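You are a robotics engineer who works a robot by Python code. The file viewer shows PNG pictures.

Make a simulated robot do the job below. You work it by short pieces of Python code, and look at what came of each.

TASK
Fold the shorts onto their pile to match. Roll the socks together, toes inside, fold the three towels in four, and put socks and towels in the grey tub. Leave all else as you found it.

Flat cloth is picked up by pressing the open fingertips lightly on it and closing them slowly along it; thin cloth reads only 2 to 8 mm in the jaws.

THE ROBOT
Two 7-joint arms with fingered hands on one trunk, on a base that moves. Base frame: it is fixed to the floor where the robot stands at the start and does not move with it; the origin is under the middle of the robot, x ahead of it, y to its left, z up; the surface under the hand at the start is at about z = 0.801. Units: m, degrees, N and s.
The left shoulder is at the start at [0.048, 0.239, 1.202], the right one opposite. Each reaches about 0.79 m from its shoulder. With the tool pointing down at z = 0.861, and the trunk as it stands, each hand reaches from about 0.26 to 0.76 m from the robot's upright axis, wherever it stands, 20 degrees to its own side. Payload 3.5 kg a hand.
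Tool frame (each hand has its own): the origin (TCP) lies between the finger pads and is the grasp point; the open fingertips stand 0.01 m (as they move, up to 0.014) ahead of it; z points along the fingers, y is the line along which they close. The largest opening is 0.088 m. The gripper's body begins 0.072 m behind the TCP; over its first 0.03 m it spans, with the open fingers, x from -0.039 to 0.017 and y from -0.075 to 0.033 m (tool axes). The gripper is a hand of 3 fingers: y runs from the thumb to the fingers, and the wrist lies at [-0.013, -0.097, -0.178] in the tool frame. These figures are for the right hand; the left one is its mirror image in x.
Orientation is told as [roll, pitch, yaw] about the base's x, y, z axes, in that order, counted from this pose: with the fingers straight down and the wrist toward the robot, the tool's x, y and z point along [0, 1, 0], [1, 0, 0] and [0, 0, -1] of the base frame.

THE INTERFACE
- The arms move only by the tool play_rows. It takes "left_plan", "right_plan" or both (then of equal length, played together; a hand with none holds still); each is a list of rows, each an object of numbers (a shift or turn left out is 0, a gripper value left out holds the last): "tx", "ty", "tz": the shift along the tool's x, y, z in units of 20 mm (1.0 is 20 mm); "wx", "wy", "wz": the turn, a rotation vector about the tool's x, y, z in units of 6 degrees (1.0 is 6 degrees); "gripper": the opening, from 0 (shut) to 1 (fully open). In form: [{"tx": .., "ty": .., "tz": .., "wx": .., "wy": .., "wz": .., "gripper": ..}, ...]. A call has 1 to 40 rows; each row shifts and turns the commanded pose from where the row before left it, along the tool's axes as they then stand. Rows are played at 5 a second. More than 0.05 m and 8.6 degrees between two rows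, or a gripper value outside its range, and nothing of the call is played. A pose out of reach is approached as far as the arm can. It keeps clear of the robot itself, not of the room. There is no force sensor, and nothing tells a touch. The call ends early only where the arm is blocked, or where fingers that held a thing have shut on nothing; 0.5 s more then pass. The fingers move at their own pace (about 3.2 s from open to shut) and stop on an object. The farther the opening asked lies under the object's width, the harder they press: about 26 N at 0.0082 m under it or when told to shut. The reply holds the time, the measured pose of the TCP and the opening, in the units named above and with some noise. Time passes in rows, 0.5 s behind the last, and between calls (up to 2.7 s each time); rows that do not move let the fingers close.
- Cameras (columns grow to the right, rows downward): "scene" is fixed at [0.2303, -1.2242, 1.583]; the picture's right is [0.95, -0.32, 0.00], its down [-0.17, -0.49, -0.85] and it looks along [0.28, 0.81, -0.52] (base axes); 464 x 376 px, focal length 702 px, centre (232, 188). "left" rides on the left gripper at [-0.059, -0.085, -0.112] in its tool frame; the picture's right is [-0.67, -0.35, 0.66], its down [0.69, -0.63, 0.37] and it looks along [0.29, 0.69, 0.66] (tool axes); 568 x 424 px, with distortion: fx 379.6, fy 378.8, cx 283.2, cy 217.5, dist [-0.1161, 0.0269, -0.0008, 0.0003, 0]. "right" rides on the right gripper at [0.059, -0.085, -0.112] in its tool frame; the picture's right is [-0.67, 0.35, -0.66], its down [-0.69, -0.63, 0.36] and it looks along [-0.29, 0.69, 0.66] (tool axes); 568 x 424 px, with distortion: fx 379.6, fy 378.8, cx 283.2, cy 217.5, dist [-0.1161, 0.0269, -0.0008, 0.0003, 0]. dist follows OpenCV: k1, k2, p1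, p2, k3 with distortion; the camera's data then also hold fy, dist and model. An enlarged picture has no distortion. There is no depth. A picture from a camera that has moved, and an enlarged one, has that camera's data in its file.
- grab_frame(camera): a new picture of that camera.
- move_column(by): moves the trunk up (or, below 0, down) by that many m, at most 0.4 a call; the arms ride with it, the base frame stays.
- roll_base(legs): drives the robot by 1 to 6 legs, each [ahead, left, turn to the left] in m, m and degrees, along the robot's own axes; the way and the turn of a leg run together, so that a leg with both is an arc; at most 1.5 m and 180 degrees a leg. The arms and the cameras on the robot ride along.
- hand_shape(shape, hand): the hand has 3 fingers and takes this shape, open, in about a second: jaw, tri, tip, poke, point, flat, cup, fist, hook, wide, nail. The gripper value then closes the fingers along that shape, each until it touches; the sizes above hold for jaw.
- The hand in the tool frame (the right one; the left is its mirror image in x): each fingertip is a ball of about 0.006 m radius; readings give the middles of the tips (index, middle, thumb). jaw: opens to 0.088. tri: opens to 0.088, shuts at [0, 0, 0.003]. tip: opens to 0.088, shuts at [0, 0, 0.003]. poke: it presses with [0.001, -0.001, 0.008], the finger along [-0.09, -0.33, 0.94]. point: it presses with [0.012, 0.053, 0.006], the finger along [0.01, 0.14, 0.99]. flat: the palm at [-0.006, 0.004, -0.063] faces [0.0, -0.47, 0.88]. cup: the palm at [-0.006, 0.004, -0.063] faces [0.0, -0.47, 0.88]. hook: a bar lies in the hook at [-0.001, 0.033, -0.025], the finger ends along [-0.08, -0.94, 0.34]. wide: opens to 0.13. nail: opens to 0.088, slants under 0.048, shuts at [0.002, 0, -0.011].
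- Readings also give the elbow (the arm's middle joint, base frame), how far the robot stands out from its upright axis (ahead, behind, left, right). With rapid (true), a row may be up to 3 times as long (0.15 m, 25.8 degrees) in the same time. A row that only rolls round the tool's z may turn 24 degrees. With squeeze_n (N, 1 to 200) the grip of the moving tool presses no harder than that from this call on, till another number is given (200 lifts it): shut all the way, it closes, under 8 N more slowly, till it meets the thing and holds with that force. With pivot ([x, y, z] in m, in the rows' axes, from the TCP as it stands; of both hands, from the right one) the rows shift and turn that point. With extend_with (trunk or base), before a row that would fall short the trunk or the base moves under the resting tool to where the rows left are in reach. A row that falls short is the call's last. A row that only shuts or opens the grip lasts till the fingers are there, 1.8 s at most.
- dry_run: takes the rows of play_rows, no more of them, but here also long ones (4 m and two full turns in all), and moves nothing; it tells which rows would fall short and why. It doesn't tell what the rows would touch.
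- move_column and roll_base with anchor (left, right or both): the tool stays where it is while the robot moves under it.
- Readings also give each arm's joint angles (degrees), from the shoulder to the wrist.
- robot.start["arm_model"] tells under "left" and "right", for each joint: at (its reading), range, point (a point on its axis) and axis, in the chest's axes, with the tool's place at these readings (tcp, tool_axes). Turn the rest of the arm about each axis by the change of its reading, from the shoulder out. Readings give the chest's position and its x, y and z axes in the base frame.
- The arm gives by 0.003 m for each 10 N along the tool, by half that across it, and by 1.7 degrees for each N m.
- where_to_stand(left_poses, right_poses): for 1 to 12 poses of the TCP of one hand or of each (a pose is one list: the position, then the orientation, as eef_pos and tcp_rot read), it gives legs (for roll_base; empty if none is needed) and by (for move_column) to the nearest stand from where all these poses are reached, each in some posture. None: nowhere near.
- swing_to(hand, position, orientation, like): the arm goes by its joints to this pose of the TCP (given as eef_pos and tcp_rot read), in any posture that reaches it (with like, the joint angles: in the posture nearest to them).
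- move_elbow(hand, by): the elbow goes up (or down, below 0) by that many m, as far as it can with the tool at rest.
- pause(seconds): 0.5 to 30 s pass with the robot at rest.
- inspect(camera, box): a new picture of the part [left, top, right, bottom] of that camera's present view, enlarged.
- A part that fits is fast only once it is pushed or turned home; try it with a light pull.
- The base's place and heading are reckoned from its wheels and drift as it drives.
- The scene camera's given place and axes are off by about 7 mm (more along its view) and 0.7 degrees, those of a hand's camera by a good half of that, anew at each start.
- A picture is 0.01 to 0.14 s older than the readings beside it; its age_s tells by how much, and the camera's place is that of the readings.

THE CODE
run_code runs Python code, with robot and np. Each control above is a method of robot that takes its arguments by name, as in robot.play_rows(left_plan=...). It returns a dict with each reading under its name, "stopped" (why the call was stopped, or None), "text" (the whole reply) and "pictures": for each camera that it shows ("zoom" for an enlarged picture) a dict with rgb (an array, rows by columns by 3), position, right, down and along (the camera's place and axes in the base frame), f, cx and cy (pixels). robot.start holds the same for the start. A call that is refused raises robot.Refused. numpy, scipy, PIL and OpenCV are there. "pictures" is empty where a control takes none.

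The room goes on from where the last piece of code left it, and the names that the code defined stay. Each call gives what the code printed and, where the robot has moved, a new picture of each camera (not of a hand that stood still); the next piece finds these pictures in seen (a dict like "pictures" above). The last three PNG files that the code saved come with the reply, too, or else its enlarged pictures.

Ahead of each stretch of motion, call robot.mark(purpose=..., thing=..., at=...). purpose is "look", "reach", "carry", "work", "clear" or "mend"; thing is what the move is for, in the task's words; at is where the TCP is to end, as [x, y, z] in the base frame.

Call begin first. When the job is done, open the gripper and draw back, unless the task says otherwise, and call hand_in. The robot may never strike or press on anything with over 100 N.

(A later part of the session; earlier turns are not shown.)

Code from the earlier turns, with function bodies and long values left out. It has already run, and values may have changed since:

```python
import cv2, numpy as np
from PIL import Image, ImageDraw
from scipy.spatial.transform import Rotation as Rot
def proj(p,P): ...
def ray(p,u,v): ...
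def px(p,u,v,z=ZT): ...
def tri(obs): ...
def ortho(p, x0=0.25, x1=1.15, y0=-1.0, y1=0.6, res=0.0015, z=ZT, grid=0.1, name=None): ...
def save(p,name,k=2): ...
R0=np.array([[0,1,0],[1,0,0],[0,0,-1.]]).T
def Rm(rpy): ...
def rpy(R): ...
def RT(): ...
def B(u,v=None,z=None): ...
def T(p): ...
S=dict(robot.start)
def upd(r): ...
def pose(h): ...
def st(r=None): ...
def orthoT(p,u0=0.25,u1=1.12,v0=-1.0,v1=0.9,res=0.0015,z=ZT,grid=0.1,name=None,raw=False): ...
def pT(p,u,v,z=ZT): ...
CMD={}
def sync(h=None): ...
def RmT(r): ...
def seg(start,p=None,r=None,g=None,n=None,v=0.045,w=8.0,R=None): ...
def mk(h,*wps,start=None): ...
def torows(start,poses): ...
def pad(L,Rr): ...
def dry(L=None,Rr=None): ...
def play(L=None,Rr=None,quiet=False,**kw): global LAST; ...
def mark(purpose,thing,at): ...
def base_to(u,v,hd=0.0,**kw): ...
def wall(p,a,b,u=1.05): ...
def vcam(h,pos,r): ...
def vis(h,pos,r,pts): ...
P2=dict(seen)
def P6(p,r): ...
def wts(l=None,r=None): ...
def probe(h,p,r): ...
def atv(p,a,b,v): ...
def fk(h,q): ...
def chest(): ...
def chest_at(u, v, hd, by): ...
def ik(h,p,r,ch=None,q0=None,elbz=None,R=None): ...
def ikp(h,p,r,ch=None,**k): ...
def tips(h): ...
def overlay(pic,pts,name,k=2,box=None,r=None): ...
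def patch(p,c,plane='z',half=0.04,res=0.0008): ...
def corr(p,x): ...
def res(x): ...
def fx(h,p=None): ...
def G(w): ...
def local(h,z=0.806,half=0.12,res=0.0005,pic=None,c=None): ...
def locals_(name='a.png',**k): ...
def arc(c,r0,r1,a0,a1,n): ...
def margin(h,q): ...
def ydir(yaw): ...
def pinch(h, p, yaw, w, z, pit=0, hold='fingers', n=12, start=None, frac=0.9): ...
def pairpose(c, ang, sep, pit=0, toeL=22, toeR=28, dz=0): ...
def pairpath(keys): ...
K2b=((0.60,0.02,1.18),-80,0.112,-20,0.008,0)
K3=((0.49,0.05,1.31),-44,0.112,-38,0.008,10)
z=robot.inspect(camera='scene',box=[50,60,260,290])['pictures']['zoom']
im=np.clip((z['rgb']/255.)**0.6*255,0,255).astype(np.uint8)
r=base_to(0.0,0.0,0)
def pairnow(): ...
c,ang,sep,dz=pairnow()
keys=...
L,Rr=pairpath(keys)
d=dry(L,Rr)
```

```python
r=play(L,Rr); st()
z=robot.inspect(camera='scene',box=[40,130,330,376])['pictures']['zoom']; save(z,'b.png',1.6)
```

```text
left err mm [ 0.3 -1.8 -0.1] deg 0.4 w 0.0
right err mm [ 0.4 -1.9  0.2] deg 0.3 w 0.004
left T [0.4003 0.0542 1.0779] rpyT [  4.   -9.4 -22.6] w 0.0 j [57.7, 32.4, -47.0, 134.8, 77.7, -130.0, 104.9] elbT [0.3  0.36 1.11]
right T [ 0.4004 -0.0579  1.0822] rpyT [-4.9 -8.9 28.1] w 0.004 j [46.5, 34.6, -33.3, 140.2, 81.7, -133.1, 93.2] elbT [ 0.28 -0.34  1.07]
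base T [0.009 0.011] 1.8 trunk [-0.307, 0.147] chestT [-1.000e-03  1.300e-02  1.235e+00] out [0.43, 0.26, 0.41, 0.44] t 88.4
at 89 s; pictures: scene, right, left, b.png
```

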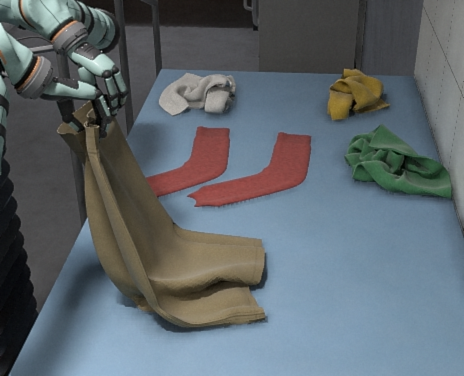

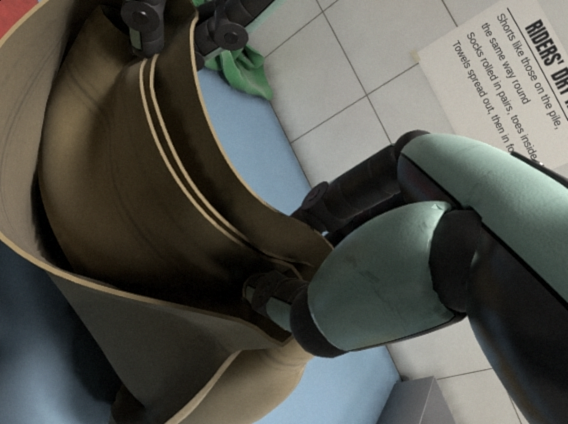

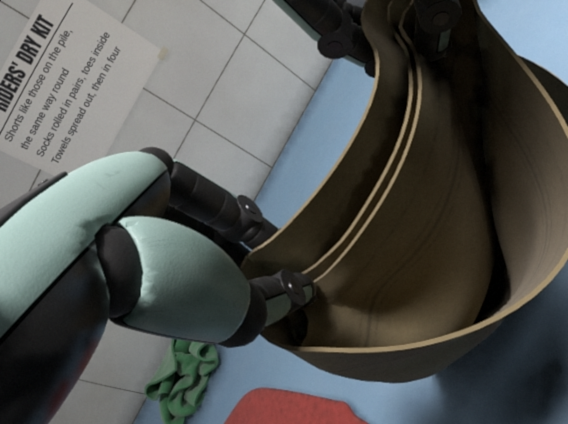

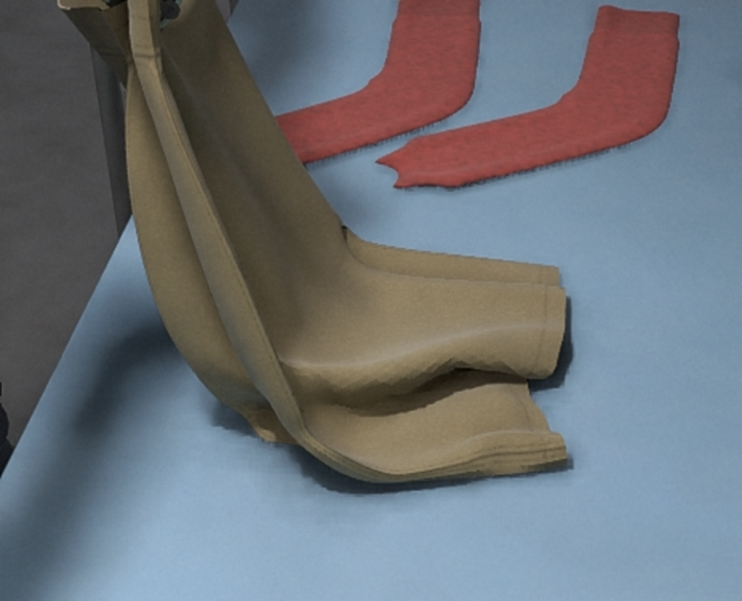

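```python
def pairpose(c,ang,sep,pit=0,toeL=22,toeR=28,dz=0):
    tl=np.arcsin(np.clip(dz/sep,-1,1))
    Rz=lambda a:Rot.from_euler('z',a,degrees=True).as_matrix();Ry=Rot.from_euler('y',pit,degrees=True).as_matrix();Rx=Rot.from_euler('x',-tl*ROLLK).as_matrix()
    e=Rz(ang)@np.array([0,np.cos(tl),-np.sin(tl)]);c=np.array(c,float)
    return dict(p=c+e*sep/2,R=RT()@Rz(ang)@Rx@Ry@Rz(-toeL)@R0),dict(p=c-e*sep/2,R=RT()@Rz(ang)@Rx@Ry@Rz(toeR)@R0)
ROLLK=1.0
TOE=(22,24)
keys=[((0.40,0,1.08),0,0.112,-10,0.004,0),((0.52,-0.03,1.2),0,0.114,-20,0.012,5),((0.69,-0.09,1.325),0,0.116,-28,0.027,7)]
L,Rr=pairpath(keys); d=dry(L,Rr)
if 'every row' in d['text']:
    mark('mend','pleat in the legs of the shorts',T(Rr[-1][0]))
    r=play(L,Rr); st()
    z=robot.inspect(camera='scene',box=[140,60,400,330])['pictures']['zoom']
    im=np.clip((z['rgb']/255.)**0.6*255,0,255).astype(np.uint8); Image.fromarray(im).resize((im.shape[1]*3//2,im.shape[0]*3//2),Image.LANCZOS).save('a.png')
```

```text
DRY every row is in reach
left fingertips at the last pose, as now bent (base frame): [[0.611, -0.34, 1.313], [0.617, -0.325, 1.311], [0.607, -0.331, 1.312]]
right fingertips at the last pose, as now bent (base frame): [[0.569, -0.427, 1.336], [0.565, -0.441, 1.342], [0.558, -0.431, 1.337]]
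left err mm [ 0.3 -2.9 -0.6] deg 0.2 w 0.0
right err mm [ 0.9 -2.2 -1.1] deg 0.3 w 0.0038
left T [ 0.6903 -0.0365  1.3109] rpyT [ -2.9 -30.6 -18. ] w 0.0 j [95.1, 14.5, -33.1, 55.5, 53.5, -72.7, 51.9] elbT [0.35 0.21 1.27]
right T [ 0.6909 -0.1486  1.3374] rpyT [-24.7 -18.6  31.4] w 0.0038 j [86.4, 33.6, -17.6, 69.2, 64.9, -99.5, 24.2] elbT [ 0.36 -0.28  1.26]
base T [0.009 0.011] 1.8 trunk [-0.307, 0.147] chestT [1.000e-03 1.300e-02 1.234e+00] out [0.71, 0.26, 0.3, 0.38] t 93.0
at 94 s; pictures: scene, right, left, a.png
```

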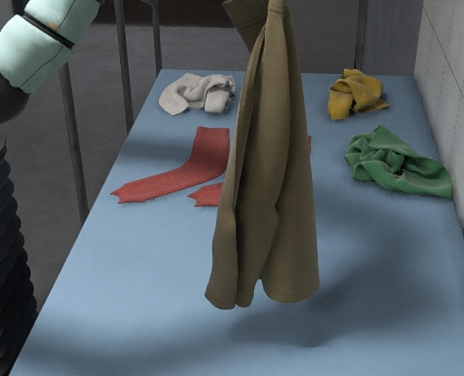

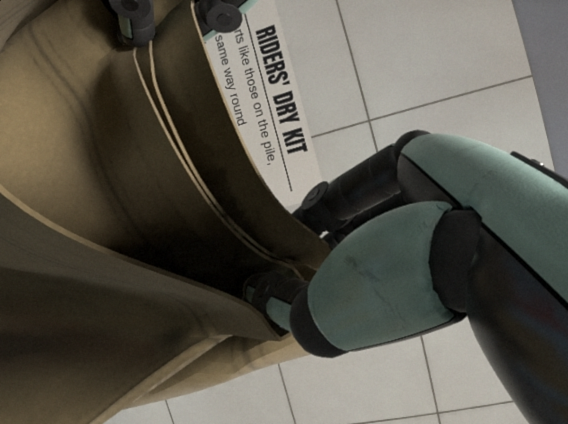

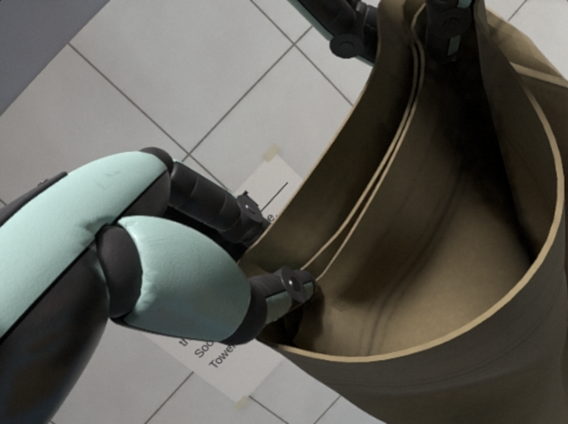

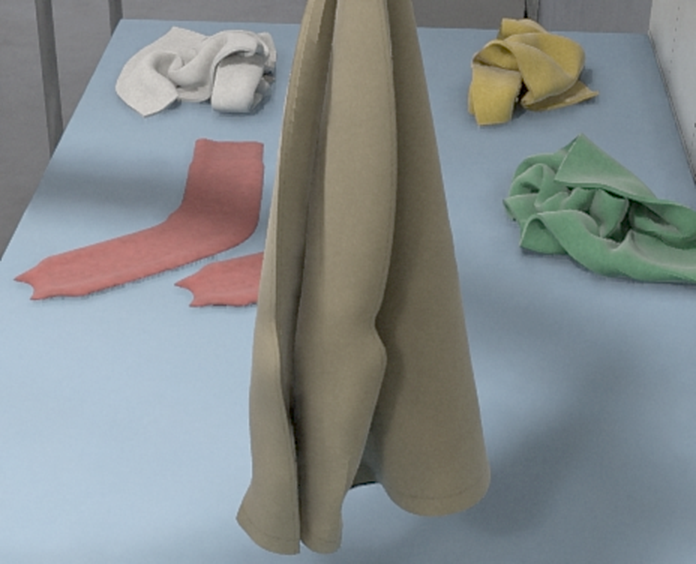

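```python
mark('mend','pleat in the legs of the shorts',(0.37,-0.056,0.83))
r=base_to(0.08,0.0,0); 
c,ang,sep,dz=pairnow(); print(c,ang,sep,dz)
keys=[(c,ang,0.116,-28,0.027,0),((0.765,-0.12,1.285),0,0.116,-30,0.027,3),((0.66,-0.08,1.185),0,0.116,-30,0.022,6),((0.55,-0.04,1.08),0,0.114,-25,0.012,6),((0.48,-0.02,0.97),0,0.113,-18,0.004,5)]
L,Rr=pairpath(keys); d=dry(L,Rr)
if 'every row' in d['text']:
    r=play(L,Rr); st()
    r=base_to(-0.02,0.0,0); st(r)
    c,ang,sep,dz=pairnow(); print(c,ang,sep,dz)
    L,Rr=pairpath([(c,ang,0.113,-18,0.004,0),((0.37,-0.01,0.835),0,0.113,-20,0.0,5)]); d=dry(L,Rr)
    if 'every row' in d['text']: r=play(L,Rr); st()
    z=robot.inspect(camera='scene',box=[40,170,380,376])['pictures']['zoom']; save(z,'b.png',1.8)
```

```text
[ 0.75650734 -0.12488038  1.3256    ] -1.520674014340031 0.11247777558255669 0.02639999999999998
DRY every row is in reach
left fingertips at the last pose, as now bent (base frame): [[0.454, -0.186, 0.965], [0.459, -0.17, 0.967], [0.449, -0.177, 0.968]]
right fingertips at the last pose, as now bent (base frame): [[0.411, -0.272, 0.97], [0.406, -0.286, 0.972], [0.399, -0.275, 0.971]]
left err mm [ 0.4 -0.2 -0.4] deg 0.3 w 0.0
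right err mm [ 0.5  0.3 -0.8] deg 0.2 w 0.0038
left T [0.4804 0.0362 0.9676] rpyT [  4.7 -17.4 -22.3] w 0.0 j [34.7, 30.4, -54.3, 130.7, 32.0, -103.7, 83.8] elbT [0.29 0.36 1.01]
right T [ 0.4805 -0.0762  0.9712] rpyT [ -9.5 -15.3  25.6] w 0.0038 j [23.9, 28.6, -41.6, 134.3, 33.7, -103.3, 64.6] elbT [ 0.24 -0.35  0.98]
base T [0.08  0.002] -0.1 trunk [-0.307, 0.147] chestT [0.07  0.003 1.234] out [0.44, 0.25, 0.42, 0.43] t 101.5
left T [0.3773 0.0341 0.9684] rpyT [  4.7 -17.4 -22.3] w 0.0 j [34.7, 30.3, -54.3, 130.7, 32.0, -103.7, 83.8] elbT [0.19 0.35 1.01]
right T [ 0.3773 -0.0783  0.9725] rpyT [ -9.5 -15.4  25.6] w 0.0038 j [24.0, 28.6, -41.5, 134.3, 33.9, -103.4, 64.5] elbT [ 0.14 -0.36  0.98]
base T [-0.021  0.002] -0.2 trunk [-0.307, 0.147] chestT [-3.400e-02  1.000e-03  1.234e+00] out [0.43, 0.25, 0.42, 0.43] t 103.4
[ 0.37725943 -0.02208725  0.97045   ] 0.005986200350733384 0.11244914406077086 0.0040999999999999925
DRY every row is in reach
left fingertips at the last pose, as now bent (base frame): [[0.36, -0.13, 0.832], [0.365, -0.114, 0.835], [0.355, -0.121, 0.834]]
right fingertips at the last pose, as now bent (base frame): [[0.316, -0.216, 0.833], [0.312, -0.23, 0.835], [0.305, -0.219, 0.833]]
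left err mm [1.  0.3 0.1] deg 0.3 w 0.0
right err mm [ 0.5 -0.1  0. ] deg 0.4 w 0.0038
left T [0.371  0.0468 0.8351] rpyT [  7.6 -18.5 -23. ] w 0.0 j [27.9, 33.0, -68.3, 114.5, 4.1, -79.3, 86.8] elbT [0.15 0.37 1.  ]
right T [ 0.3705 -0.0666  0.835 ] rpyT [ -8.5 -17.9  25.2] w 0.0038 j [16.1, 31.0, -55.2, 116.1, 2.5, -70.5, 67.3] elbT [ 0.09 -0.37  0.97]
base T [-0.021  0.002] -0.2 trunk [-0.307, 0.147] chestT [-3.300e-02  1.000e-03  1.234e+00] out [0.42, 0.25, 0.43, 0.44] t 104.8
at 105 s; pictures: scene, right, left, b.png
```

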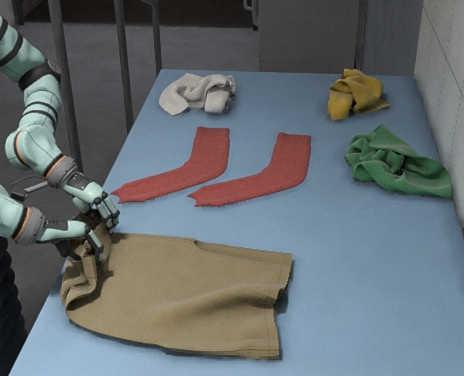

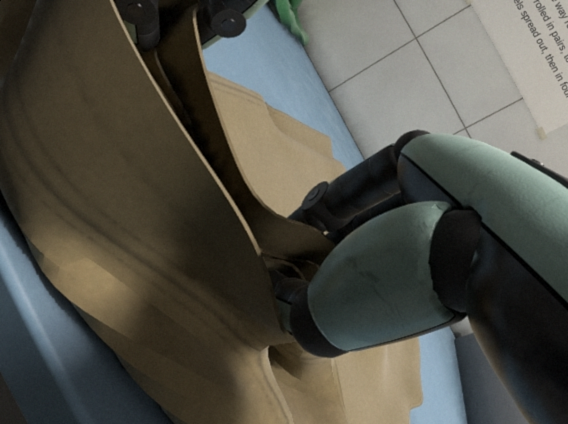

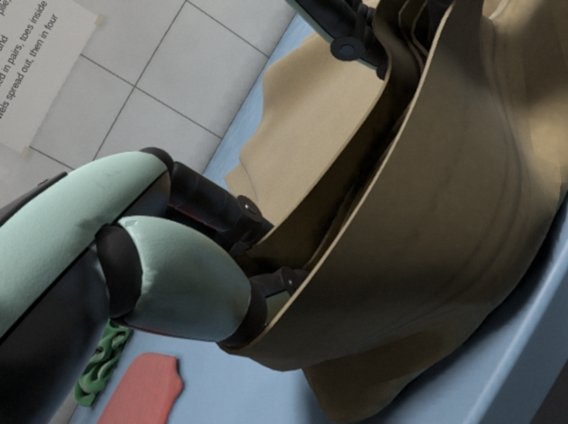

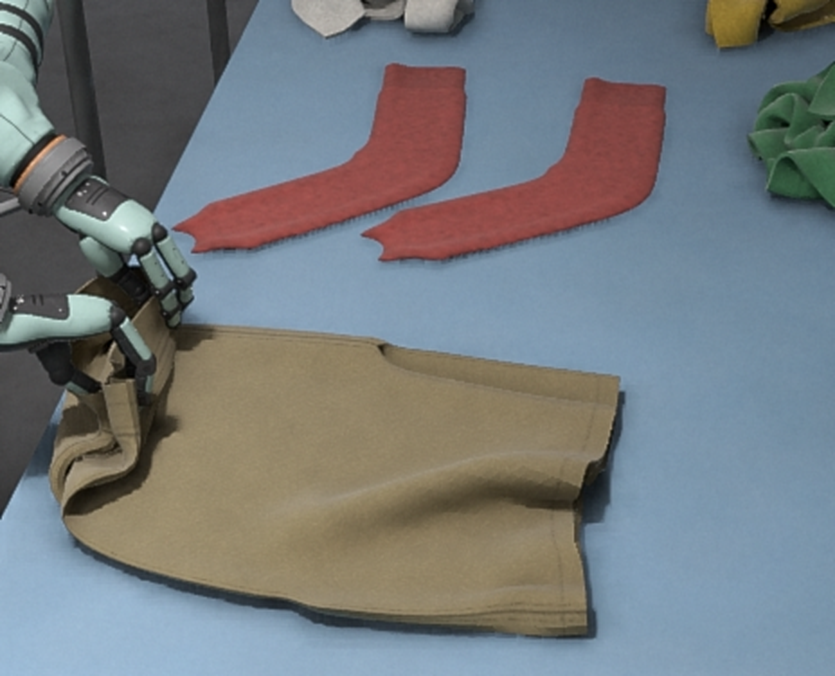

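```python
P10=dict(seen)
orthoT(fx('scene'),u0=0.28,u1=0.82,v0=-0.32,v1=0.2,res=0.0006,z=0.81,grid=0.05,name='a.png')
z=robot.inspect(camera='scene',box=[50,200,150,330])['pictures']['zoom']; save(z,'b.png',1.6)
```

```text
at 105 s; pictures: a.png, b.png
```

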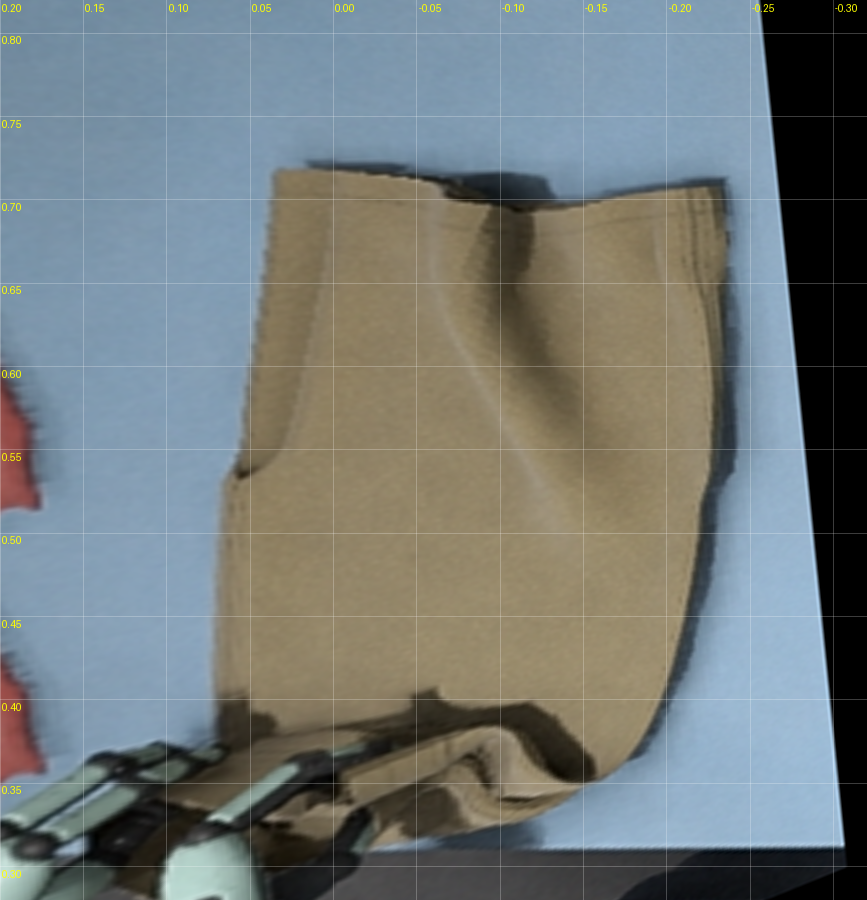

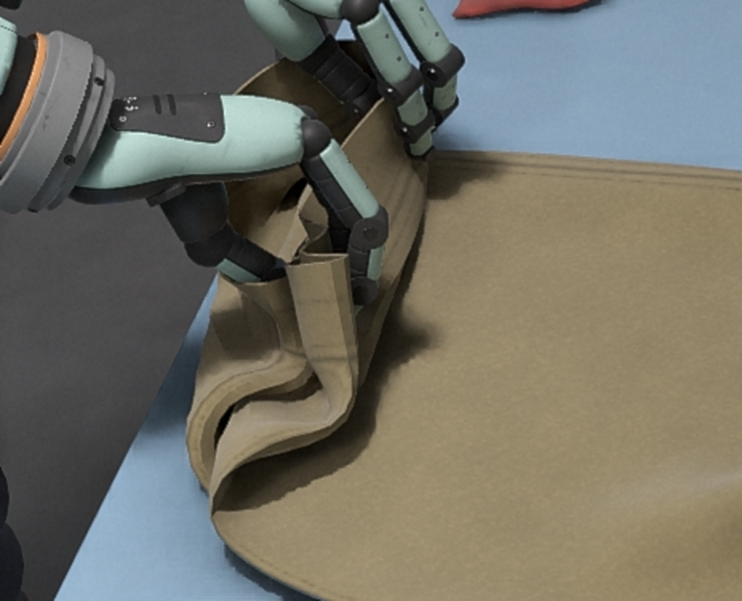

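```python
mark('work','shorts',(0.74,-0.088,0.84))
L,Rr=pairpath([((0.37,-0.01,0.835),0,0.113,-20,0.0,0),((0.385,-0.015,0.92),0,0.113,-15,0.0,4),((0.42,-0.02,0.975),-1,0.113,-8,0.003,3),((0.47,-0.022,1.0),-2,0.113,-3,0.004,3)]); d=dry(L,Rr)
if 'every row' in d['text']:
    r=play(L,Rr); st()
    r=base_to(0.09,0.0,0); st(r)
    c,ang,sep,dz=pairnow(); print(c,ang,sep,dz)
    L,Rr=pairpath([(c,ang,0.113,-3,0.004,0),((0.635,-0.028,0.975),-2,0.113,0,0.004,3)]); r=play(L,Rr)
    r=upd(robot.move_column(by=-0.14,anchor='both')); sync(); st(r)
```

```text
DRY every row is in reach
left fingertips at the last pose, as now bent (base frame): [[0.445, -0.185, 0.993], [0.452, -0.169, 0.995], [0.441, -0.176, 0.997]]
right fingertips at the last pose, as now bent (base frame): [[0.4, -0.269, 0.998], [0.395, -0.283, 1.0], [0.388, -0.272, 1.001]]
left err mm [ 1.5  0.8 -1.1] deg 0.1 w 0.0
right err mm [ 2.4 -0.  -1.5] deg 0.3 w 0.0038
left T [0.4734 0.0353 0.9969] rpyT [ -0.7  -3.6 -23.9] w 0.0 j [51.3, 30.6, -43.9, 108.2, 62.3, -97.6, 71.9] elbT [0.26 0.34 1.08]
right T [ 0.4704 -0.0784  1.0005] rpyT [-3.2 -2.1 21.9] w 0.0038 j [42.3, 24.7, -30.7, 111.5, 61.7, -112.0, 65.2] elbT [ 0.23 -0.32  1.03]
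base T [-0.021  0.002] -0.2 trunk [-0.307, 0.147] chestT [-3.100e-02  1.000e-03  1.234e+00] out [0.54, 0.25, 0.41, 0.39] t 108.2
left T [0.581  0.0354 0.9973] rpyT [ -0.7  -3.6 -23.7] w 0.0 j [51.3, 30.6, -43.9, 108.3, 62.3, -97.7, 71.9] elbT [0.37 0.34 1.08]
right T [ 0.5778 -0.0785  1.0012] rpyT [-3.  -1.8 22.2] w 0.0038 j [42.4, 24.7, -30.6, 111.5, 62.4, -112.5, 65.4] elbT [ 0.34 -0.32  1.03]
base T [ 0.085 -0.005] 0.0 trunk [-0.307, 0.147] chestT [ 7.600e-02 -1.000e-03  1.234e+00] out [0.54, 0.25, 0.41, 0.39] t 110.1
[ 0.57937737 -0.02157316  0.99925   ] -1.6049247585830528 0.11391035949377032 0.0039000000000001256
left err mm [ 0.3 -0.   0.2] deg 0.2 w 0.0
right err mm [ 0.6  0.1 -0.4] deg 0.3 w 0.0038
left T [0.6367 0.0281 0.9744] rpyT [ -1.9  -0.6 -24. ] w 0.0 j [76.6, 34.1, -36.3, 105.2, 87.8, -115.4, 81.4] elbT [0.46 0.32 1.01]
right T [ 0.6335 -0.0845  0.9781] rpyT [-1.8  0.7 21.7] w 0.0038 j [68.9, 30.8, -23.1, 109.3, 92.6, -135.2, 83.4] elbT [ 0.45 -0.32  0.97]
base T [ 0.085 -0.005] 0.0 trunk [-0.167, 0.287] chestT [ 1.240e-01 -1.000e-03  1.089e+00] out [0.59, 0.25, 0.39, 0.39] t 114.6
at 115 s; pictures: scene, right, left
```

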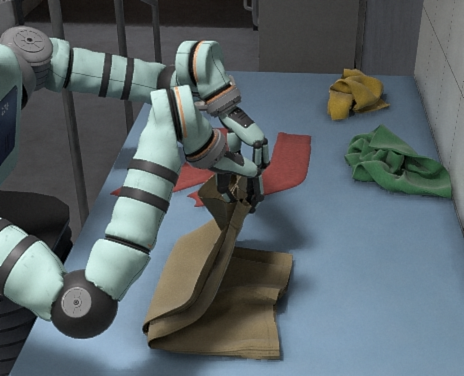

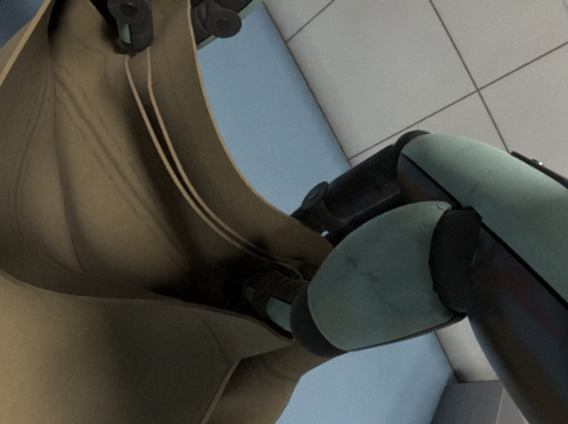

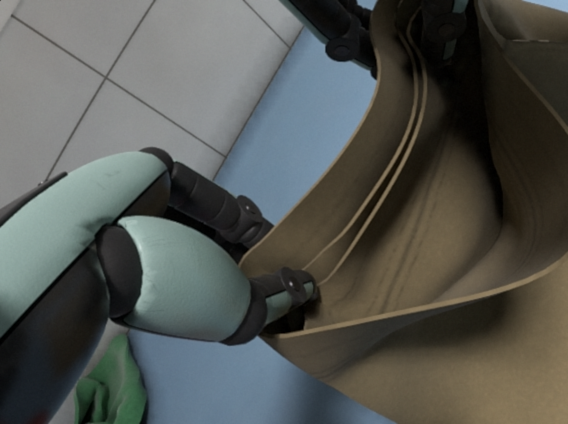

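```python
c,ang,sep,dz=pairnow()
L,Rr=pairpath([(c,ang,0.113,0,0.004,0),((0.695,-0.045,0.92),-2,0.113,4,0.008,4),((0.73,-0.047,0.868),-2,0.113,8,0.008,4),((0.745,-0.03,0.836),-2,0.113,10,0.0,4)]); d=dry(L,Rr)
if 'every row' in d['text']:
    r=play(L,Rr); st()
    z=robot.inspect(camera='scene',box=[130,190,350,376])['pictures']['zoom']; save(z,'b.png',1.8)
```

```text
DRY every row is in reach
left fingertips at the last pose, as now bent (base frame): [[0.688, -0.31, 0.829], [0.696, -0.295, 0.832], [0.686, -0.302, 0.835]]
right fingertips at the last pose, as now bent (base frame): [[0.642, -0.393, 0.831], [0.637, -0.407, 0.831], [0.632, -0.396, 0.835]]
left err mm [ 0.9 -0.1 -1.4] deg 0.4 w 0.0
right err mm [-0.2  0.2 -1.8] deg 0.5 w 0.0038
left T [0.7479 0.0264 0.8346] rpyT [ -3.9   8.9 -24.2] w 0.0 j [76.6, 19.7, -37.6, 59.5, 72.7, -88.7, 44.4] elbT [0.46 0.24 0.98]
right T [ 0.7428 -0.0862  0.8342] rpyT [ 3.7  9.3 22.5] w 0.0038 j [67.9, 20.4, -22.6, 67.6, 68.0, -99.5, 42.3] elbT [ 0.45 -0.27  0.94]
base T [ 0.085 -0.005] 0.0 trunk [-0.167, 0.287] chestT [ 1.250e-01 -1.000e-03  1.089e+00] out [0.71, 0.25, 0.32, 0.34] t 117.5
at 117 s; pictures: scene, right, left, b.png
```

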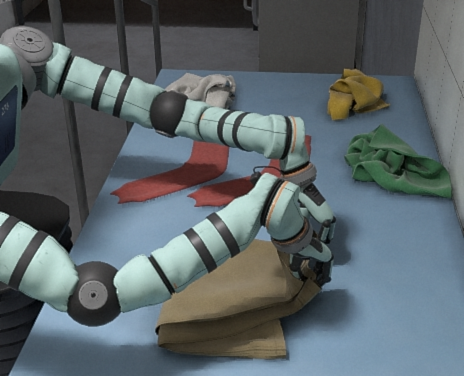

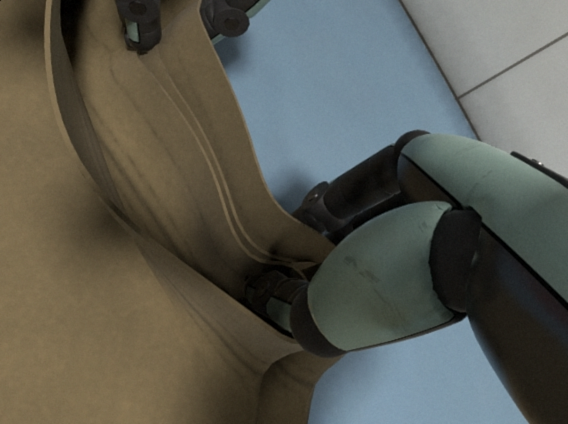

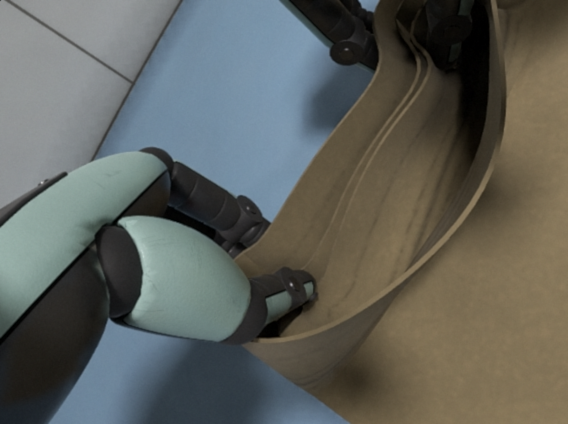

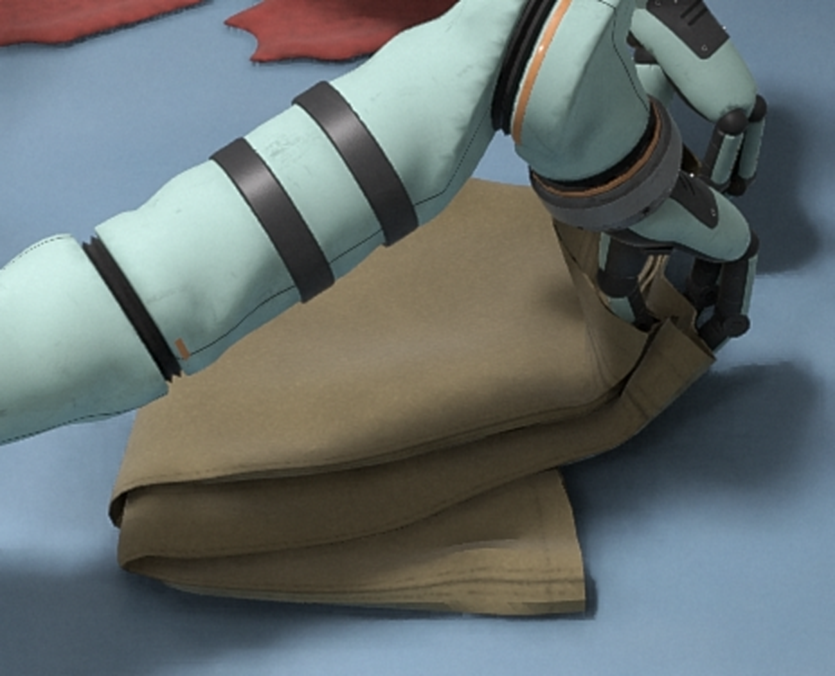

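```python
L=mk('left',dict(p=(0.762,0.024,0.831),r=(0,4,-20),g=G(0.03),n=5),dict(p=(0.812,0.026,0.829),r=(0,0,-20),n=5),dict(p=(0.815,0.04,0.875),r=(0,-8,-20),n=2),dict(p=(0.70,0.09,0.97),r=(0,0,-20),g=G(0.06),n=5))
Rr=mk('right',dict(p=(0.757,-0.085,0.831),r=(0,4,20),g=G(0.03),n=5),dict(p=(0.807,-0.089,0.829),r=(0,0,20),n=5),dict(p=(0.81,-0.10,0.875),r=(0,-8,20),n=2),dict(p=(0.68,-0.24,0.97),r=(0,0,20),g=G(0.06),n=5))
d=dry(L,Rr)
if 'every row' in d['text']:
    mark('clear','shorts',(0.68,-0.24,0.97))
    r=play(L,Rr); st()
    if not r['stopped']:
        r=upd(robot.move_column(by=0.10)); sync(); st(r)
    z=robot.inspect(camera='scene',box=[130,190,350,376])['pictures']['zoom']; save(z,'b.png',1.8)
```

```text
DRY every row is in reach
left fingertips at the last pose, as now bent (base frame): [[0.675, -0.233, 0.964], [0.681, -0.217, 0.967], [0.671, -0.224, 0.969]]
right fingertips at the last pose, as now bent (base frame): [[0.52, -0.505, 0.966], [0.515, -0.519, 0.967], [0.509, -0.508, 0.969]]
left err mm [ 0.7 -0.1 -1.5] deg 0.3 w 0.0629
right err mm [ 0.2 -0.2 -1. ] deg 0.3 w 0.06
left T [0.7007 0.0899 0.9685] rpyT [ -0.1  -0.3 -20. ] w 0.0629 j [75.3, 37.3, -32.4, 94.0, 83.7, -109.2, 67.6] elbT [0.46 0.34 1.01]
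right T [ 0.6802 -0.2402  0.969 ] rpyT [-0.2  0.1 20.2] w 0.06 j [59.0, 47.4, -10.5, 100.9, 92.6, -116.2, 53.9] elbT [ 0.4  -0.41  0.97]
base T [ 0.085 -0.005] 0.0 trunk [-0.167, 0.287] chestT [ 1.250e-01 -1.000e-03  1.089e+00] out [0.68, 0.25, 0.41, 0.49] t 121.5
left T [0.7025 0.09   1.0664] rpyT [  0.   0. -20.] w 0.0629 j [76.3, 38.3, -44.6, 82.6, 83.8, -93.6, 59.7] elbT [0.43 0.34 1.15]
right T [ 0.6815 -0.2401  1.0663] rpyT [-0.2  0.4 20.2] w 0.0602 j [64.5, 57.7, -35.8, 90.9, 93.3, -90.2, 45.8] elbT [ 0.37 -0.44  1.15]
base T [ 0.085 -0.005] 0.0 trunk [-0.267, 0.187] chestT [ 8.900e-02 -1.000e-03  1.193e+00] out [0.68, 0.25, 0.41, 0.51] t 123.3
at 123 s; pictures: scene, right, left, b.png
```

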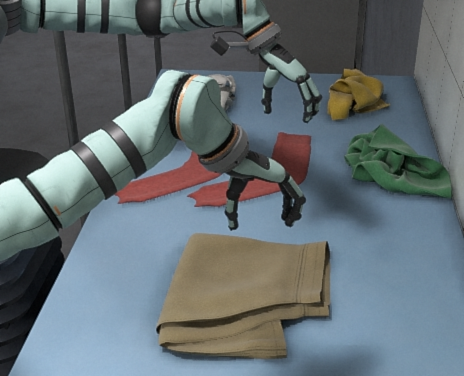

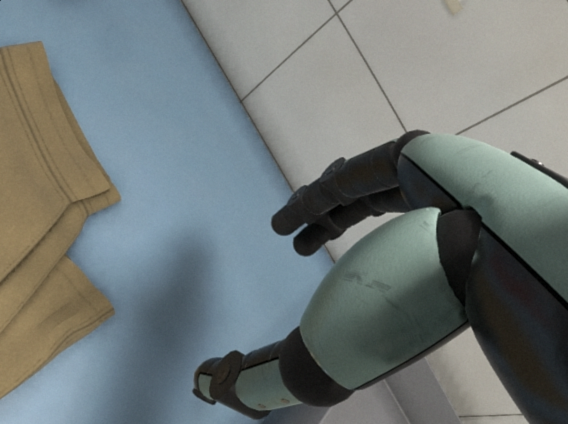

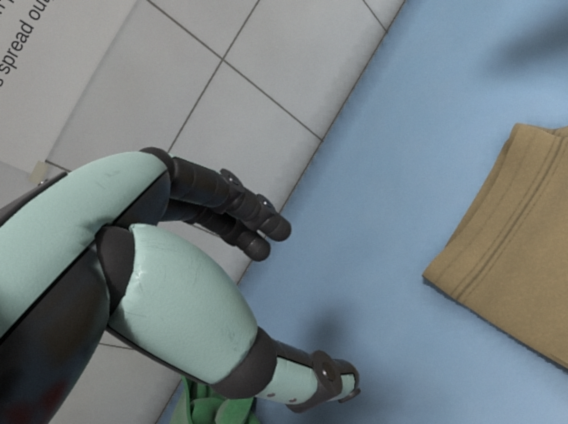

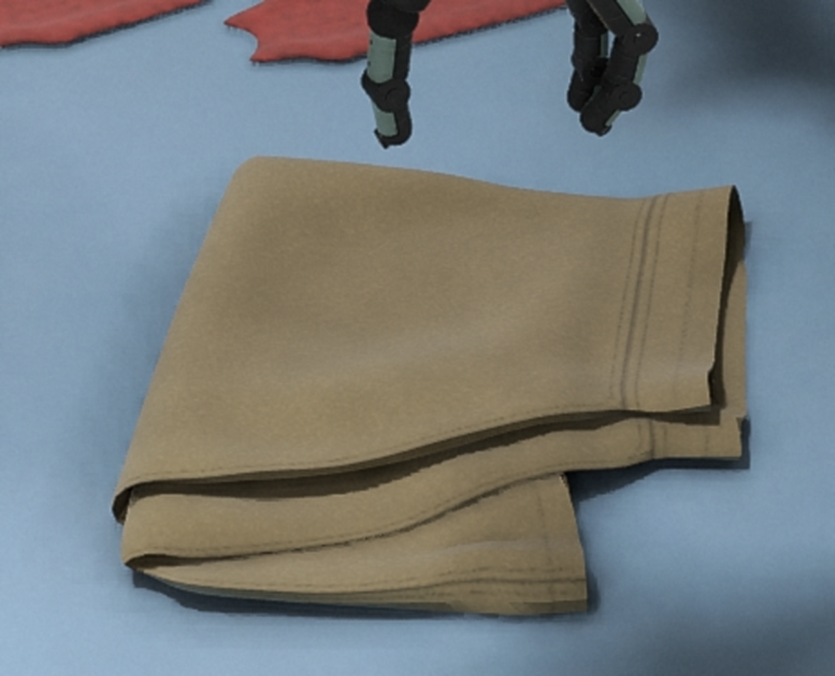

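```python
P11=dict(seen)
a=orthoT(fx('scene'),u0=0.45,u1=0.85,v0=-0.3,v1=0.12,res=0.0006,z=0.82,grid=0.05)
b=orthoT(fx('right'),u0=0.45,u1=0.85,v0=-0.3,v1=0.12,res=0.0006,z=0.82,grid=0.05)
Image.fromarray(np.hstack([a,b])).save('a.png')
sc=fx('scene')
for n,obs in {'waistL':[(sc,327,241),(fx('left'),422,276),(fx('right'),41,41)],'waistR':[(sc,321,301.5),(fx('left'),515,124),(fx('right'),109,188)],'hem':[(sc,287,356),(fx('right'),115,312)]}.items():
    X,e=tri(obs); print(n,np.round(T(X),4),e)
```

```text
waistL [0.7822 0.0556 0.8291] [array([ 0.4, -0.7]), array([-0.3,  0. ]), array([-0.7,  1.4])]
waistR [ 0.7724 -0.1179  0.831 ] [array([ 1. , -0.5]), array([3.8, 1.4]), array([ 2. , -0.6])]
hem [ 0.7212 -0.2261  0.8104] [array([ 0.2, -0.1]), array([-0.3,  0.3])]
at 123 s; pictures: a.png
```

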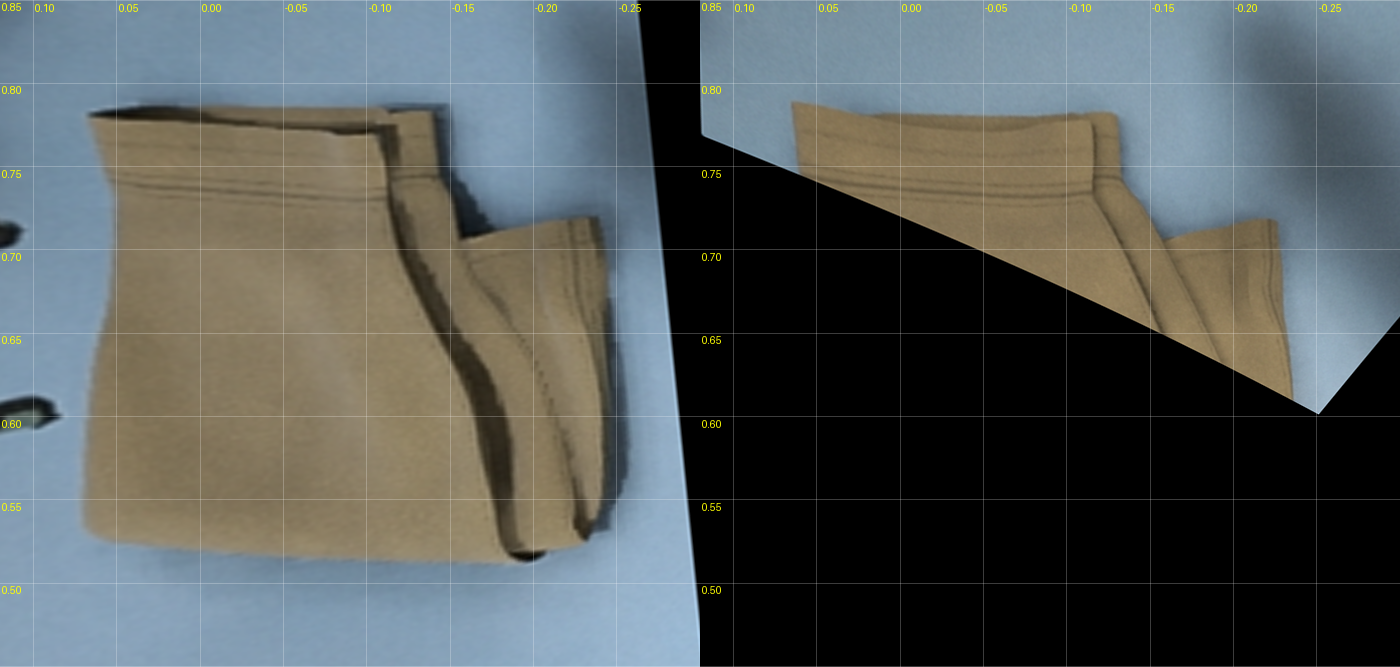

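```python
pr=fx('right',P2['right'])
print([pT(pr,*q,0.85)[:2] for q in[(255,0),(300,90),(340,155)]])
wts(l=[((0.42,-0.5,0.86),(0,0,0)),((0.68,-0.5,1.1),(0,-10,0))],r=[((0.42,-0.7,0.86),(0,0,0)),((0.68,-0.7,1.1),(0,-10,0))])
L=mk('left',dict(p=(0.535,0.018,0.90),r=(0,0,-8),g=G(0.066),n=8))
Rr=mk('right',dict(p=(0.528,-0.172,0.90),r=(0,0,4),g=G(0.066),n=8))
d=dry(L,Rr)
if 'every row' in d['text']:
    mark('reach','shorts',(0.528,-0.172,0.811))
    r=play(L,Rr); st()
    lp=robot.grab_frame(camera='left')['pictures']['left']; rp=robot.grab_frame(camera='right')['pictures']['right']
    Image.fromarray(np.hstack([local('left',0.82,pic=lp),local('right',0.82,pic=rp)])).save('a.png')
```

```text
[array([ 0.8722, -0.9834]), array([ 0.6586, -0.9835]), array([ 0.5069, -1.0093])]
legs: [[0.0, -0.525, 0.0]] | by: 0.0
DRY every row is in reach
left fingertips at the last pose, as now bent (base frame): [[0.517, -0.238, 0.899], [0.525, -0.226, 0.899], [0.46, -0.194, 0.899]]
right fingertips at the last pose, as now bent (base frame): [[0.437, -0.389, 0.899], [0.433, -0.403, 0.899], [0.368, -0.368, 0.899]]
left err mm [-1.1 -0.6  1.7] deg 0.2 w 0.0674
right err mm [-0.6  1.1  1.8] deg 0.4 w 0.0661
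left T [0.5339 0.0174 0.9017] rpyT [ 0.1 -0.2 -7.9] w 0.0674 j [57.9, 30.8, -62.8, 113.2, 60.6, -110.0, 109.8] elbT [0.39 0.32 1.04]
right T [ 0.5274 -0.1709  0.9018] rpyT [ 0.2 -0.3  3.9] w 0.0661 j [41.4, 54.6, -49.0, 126.7, 58.9, -98.2, 96.6] elbT [ 0.31 -0.45  1.06]
base T [ 0.085 -0.005] 0.0 trunk [-0.267, 0.187] chestT [ 8.700e-02 -1.000e-03  1.193e+00] out [0.51, 0.25, 0.38, 0.52] t 125.3
at 125 s; pictures: scene, right, left, a.png
```

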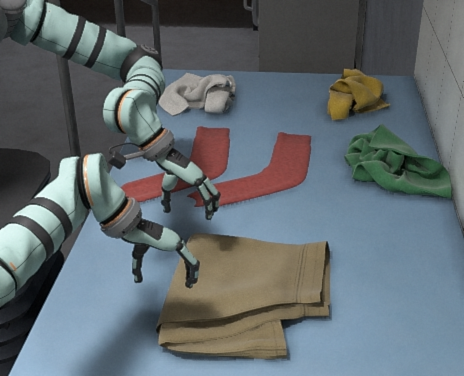

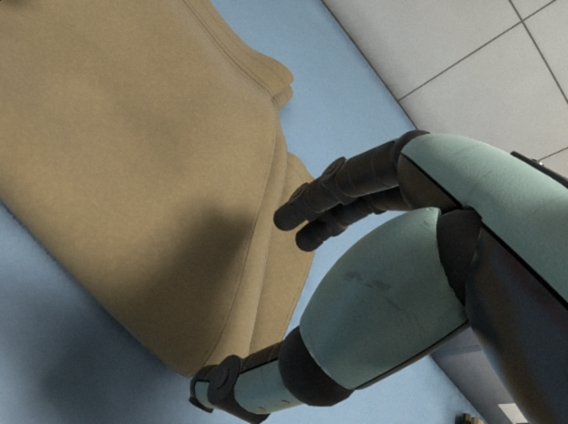

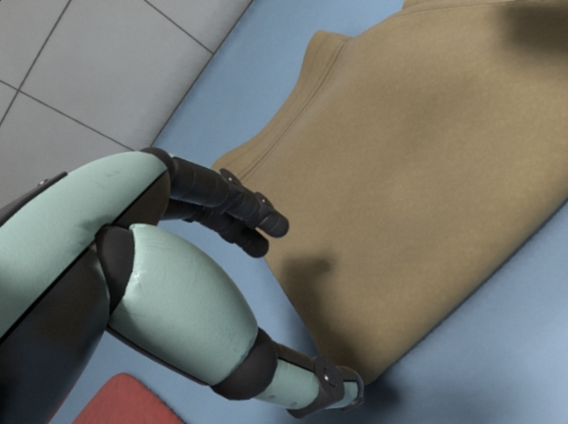

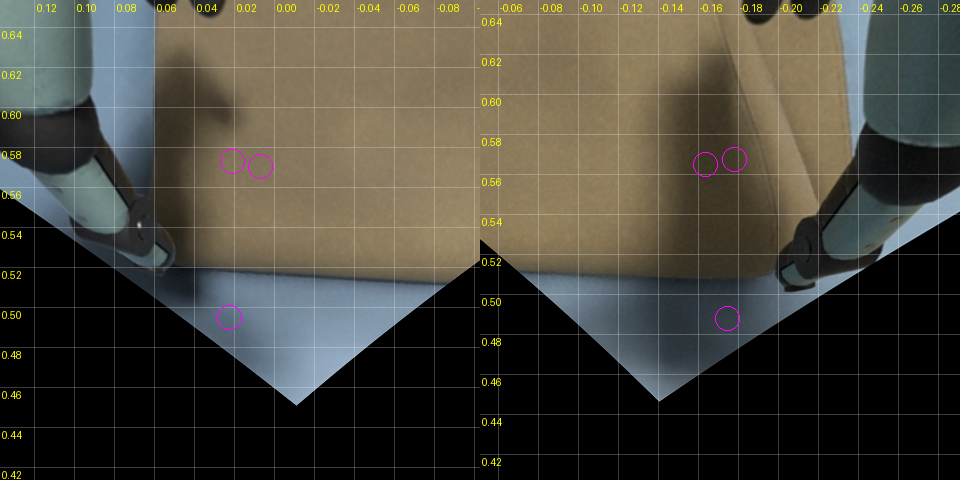

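```python
L=mk('left',dict(p=(0.527,0.018,0.86),r=(0,-7,-6),n=2)); L+=pinch('left',(0.527,0.018),-6,0.062,0.8135,-7,start=L[-1])
Rr=mk('right',dict(p=(0.517,-0.168,0.86),r=(0,-7,2),n=2)); Rr+=pinch('right',(0.517,-0.168),2,0.062,0.8135,-7,start=Rr[-1])
d=dry(L,Rr)
if 'every row' in d['text']:
    r=play(L,Rr); st(); print(S['left_fingertips'],S['right_fingertips'])
    z=robot.inspect(camera='scene',box=[130,190,350,376])['pictures']['zoom']; save(z,'a.png',1.8)
    if not r['stopped']:
        pl,pr_=T(CMD['left'][0]),T(CMD['right'][0])
        mark('carry','shorts',pr_+[0.05,0,0.12])
        L=mk('left',dict(p=pl+[0.003,0,0.03],n=2),dict(p=pl+[0.05,0.001,0.12],n=4)); Rr=mk('right',dict(p=pr_+[0.003,0,0.03],n=2),dict(p=pr_+[0.05,-0.001,0.12],n=4))
        r=play(L,Rr); st()
        z=robot.inspect(camera='scene',box=[130,170,350,376])['pictures']['zoom']; save(z,'b.png',1.8)
```

```text
DRY every row is in reach
left fingertips at the last pose, as now bent (base frame): [[0.536, -0.249, 0.816], [0.544, -0.237, 0.817], [0.474, -0.205, 0.807]]
right fingertips at the last pose, as now bent (base frame): [[0.458, -0.395, 0.817], [0.453, -0.408, 0.817], [0.385, -0.369, 0.809]]
left err mm [-1.5 -1.4  4.5] deg 0.4 w 0.0068
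right err mm [-1.4  2.4  5.3] deg 0.5 w 0.0072
left T [0.5533 0.0137 0.818 ] rpyT [-0.1 -7.4 -6.1] w 0.0068 j [53.5, 28.1, -73.2, 101.9, 36.4, -92.2, 109.9] elbT [0.37 0.32 1.02]
right T [ 0.5435 -0.1646  0.8188] rpyT [ 0.4 -7.3  2.1] w 0.0072 j [33.6, 47.9, -55.5, 115.8, 31.7, -82.7, 94.8] elbT [ 0.28 -0.43  1.01]
base T [ 0.085 -0.005] 0.0 trunk [-0.267, 0.187] chestT [ 8.500e-02 -1.000e-03  1.194e+00] out [0.5, 0.25, 0.37, 0.5] t 130.0
[[-0.0053, 0.0033, 0.0028], [0.0104, 0.0027, 0.003], [-0.0005, -0.0223, 0.0023]] [[0.0051, 0.0081, 0.0032], [-0.01, 0.0083, 0.003], [0.0016, -0.008, 0.0011]]
left err mm [-0.7 -0.6  1.8] deg 0.2 w 0.0
right err mm [-0.3  1.6  3.2] deg 0.4 w 0.0027
left T [0.6041 0.0155 0.9353] rpyT [-0.  -7.2 -6. ] w 0.0 j [64.2, 31.0, -62.0, 104.3, 55.5, -101.1, 104.4] elbT [0.41 0.32 1.07]
right T [ 0.5946 -0.1664  0.9367] rpyT [ 0.4 -7.1  2.1] w 0.0027 j [47.4, 51.6, -47.2, 118.2, 55.6, -94.4, 92.9] elbT [ 0.34 -0.43  1.07]
base T [ 0.085 -0.005] 0.0 trunk [-0.267, 0.187] chestT [ 8.800e-02 -1.000e-03  1.194e+00] out [0.55, 0.25, 0.38, 0.5] t 132.0
at 133 s; pictures: scene, right, left, a.png, b.png
```

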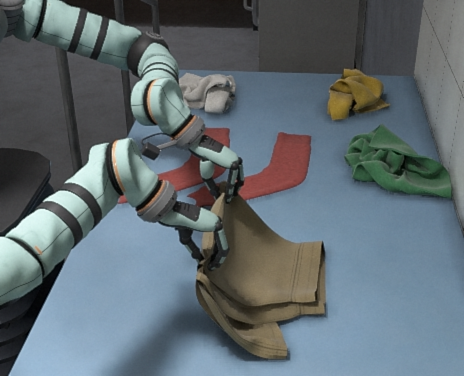

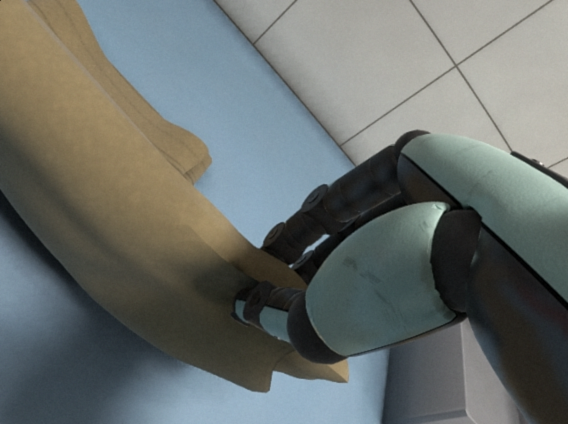

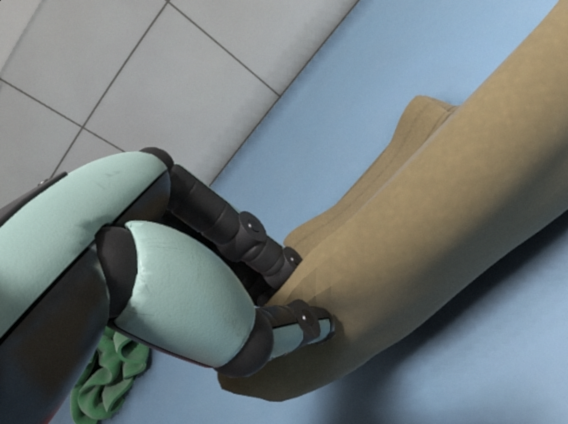

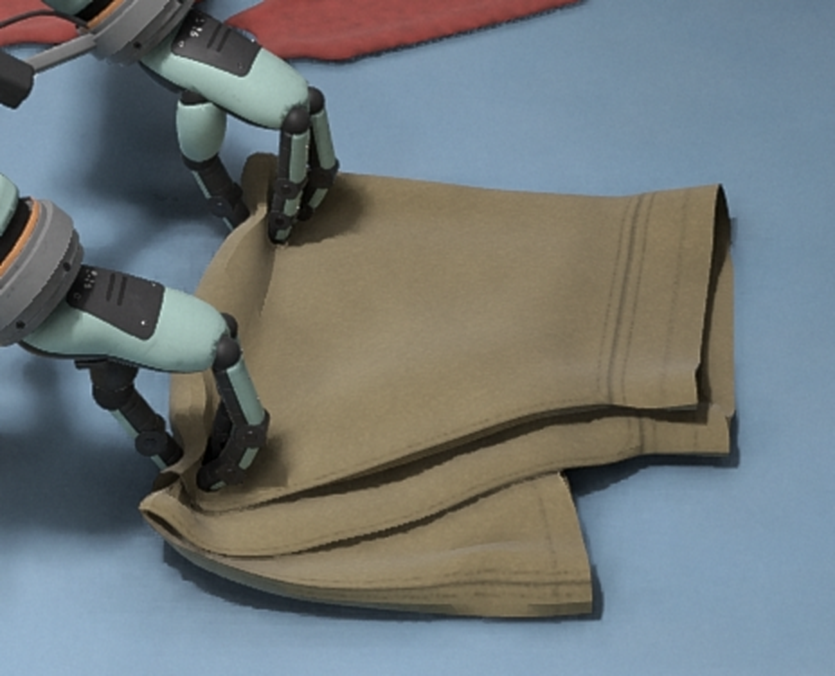

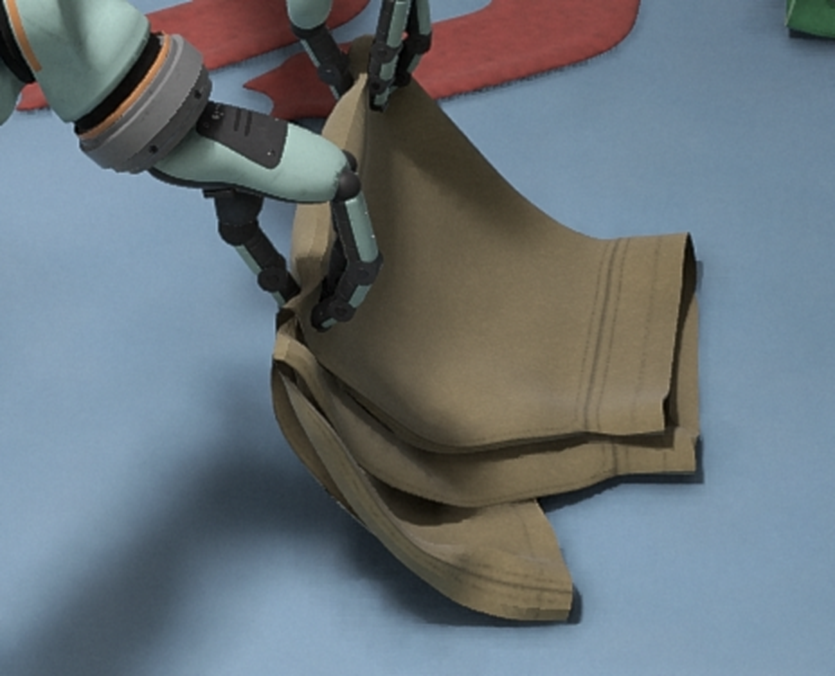

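```python
mark('carry','shorts',(0.66,-0.166,1.115))
L=mk('left',dict(p=(0.67,0.0165,1.115),r=(0,-12,-6),n=7)); Rr=mk('right',dict(p=(0.66,-0.168,1.117),r=(0,-12,2),n=7))
d=dry(L,Rr)
if 'every row' in d['text']:
    r=play(L,Rr); st()
    z=robot.inspect(camera='scene',box=[160,60,360,330])['pictures']['zoom']
    im=np.clip((z['rgb']/255.)**0.6*255,0,255).astype(np.uint8); Image.fromarray(im).resize((im.shape[1]*2,im.shape[0]*2),Image.LANCZOS).save('a.png')
```

```text
DRY every row is in reach
left fingertips at the last pose, as now bent (base frame): [[0.609, -0.278, 1.114], [0.616, -0.265, 1.113], [0.598, -0.267, 1.111]]
right fingertips at the last pose, as now bent (base frame): [[0.532, -0.434, 1.119], [0.524, -0.447, 1.118], [0.516, -0.43, 1.116]]
left err mm [-1.6 -1.3  2. ] deg 0.3 w 0.0
right err mm [-1.6  0.6  2.5] deg 0.4 w 0.0027
left T [0.6684 0.0152 1.117 ] rpyT [  0.1 -11.7  -6. ] w 0.0 j [82.9, 32.3, -50.2, 94.5, 73.5, -107.9, 95.9] elbT [0.44 0.3  1.18]
right T [ 0.6584 -0.1674  1.1195] rpyT [  0.4 -11.9   2. ] w 0.0027 j [69.6, 53.0, -38.6, 108.4, 78.3, -105.5, 88.5] elbT [ 0.39 -0.41  1.16]
base T [ 0.085 -0.005] 0.0 trunk [-0.267, 0.187] chestT [ 8.800e-02 -1.000e-03  1.194e+00] out [0.61, 0.25, 0.36, 0.48] t 134.4
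at 135 s; pictures: scene, right, left, a.png
```

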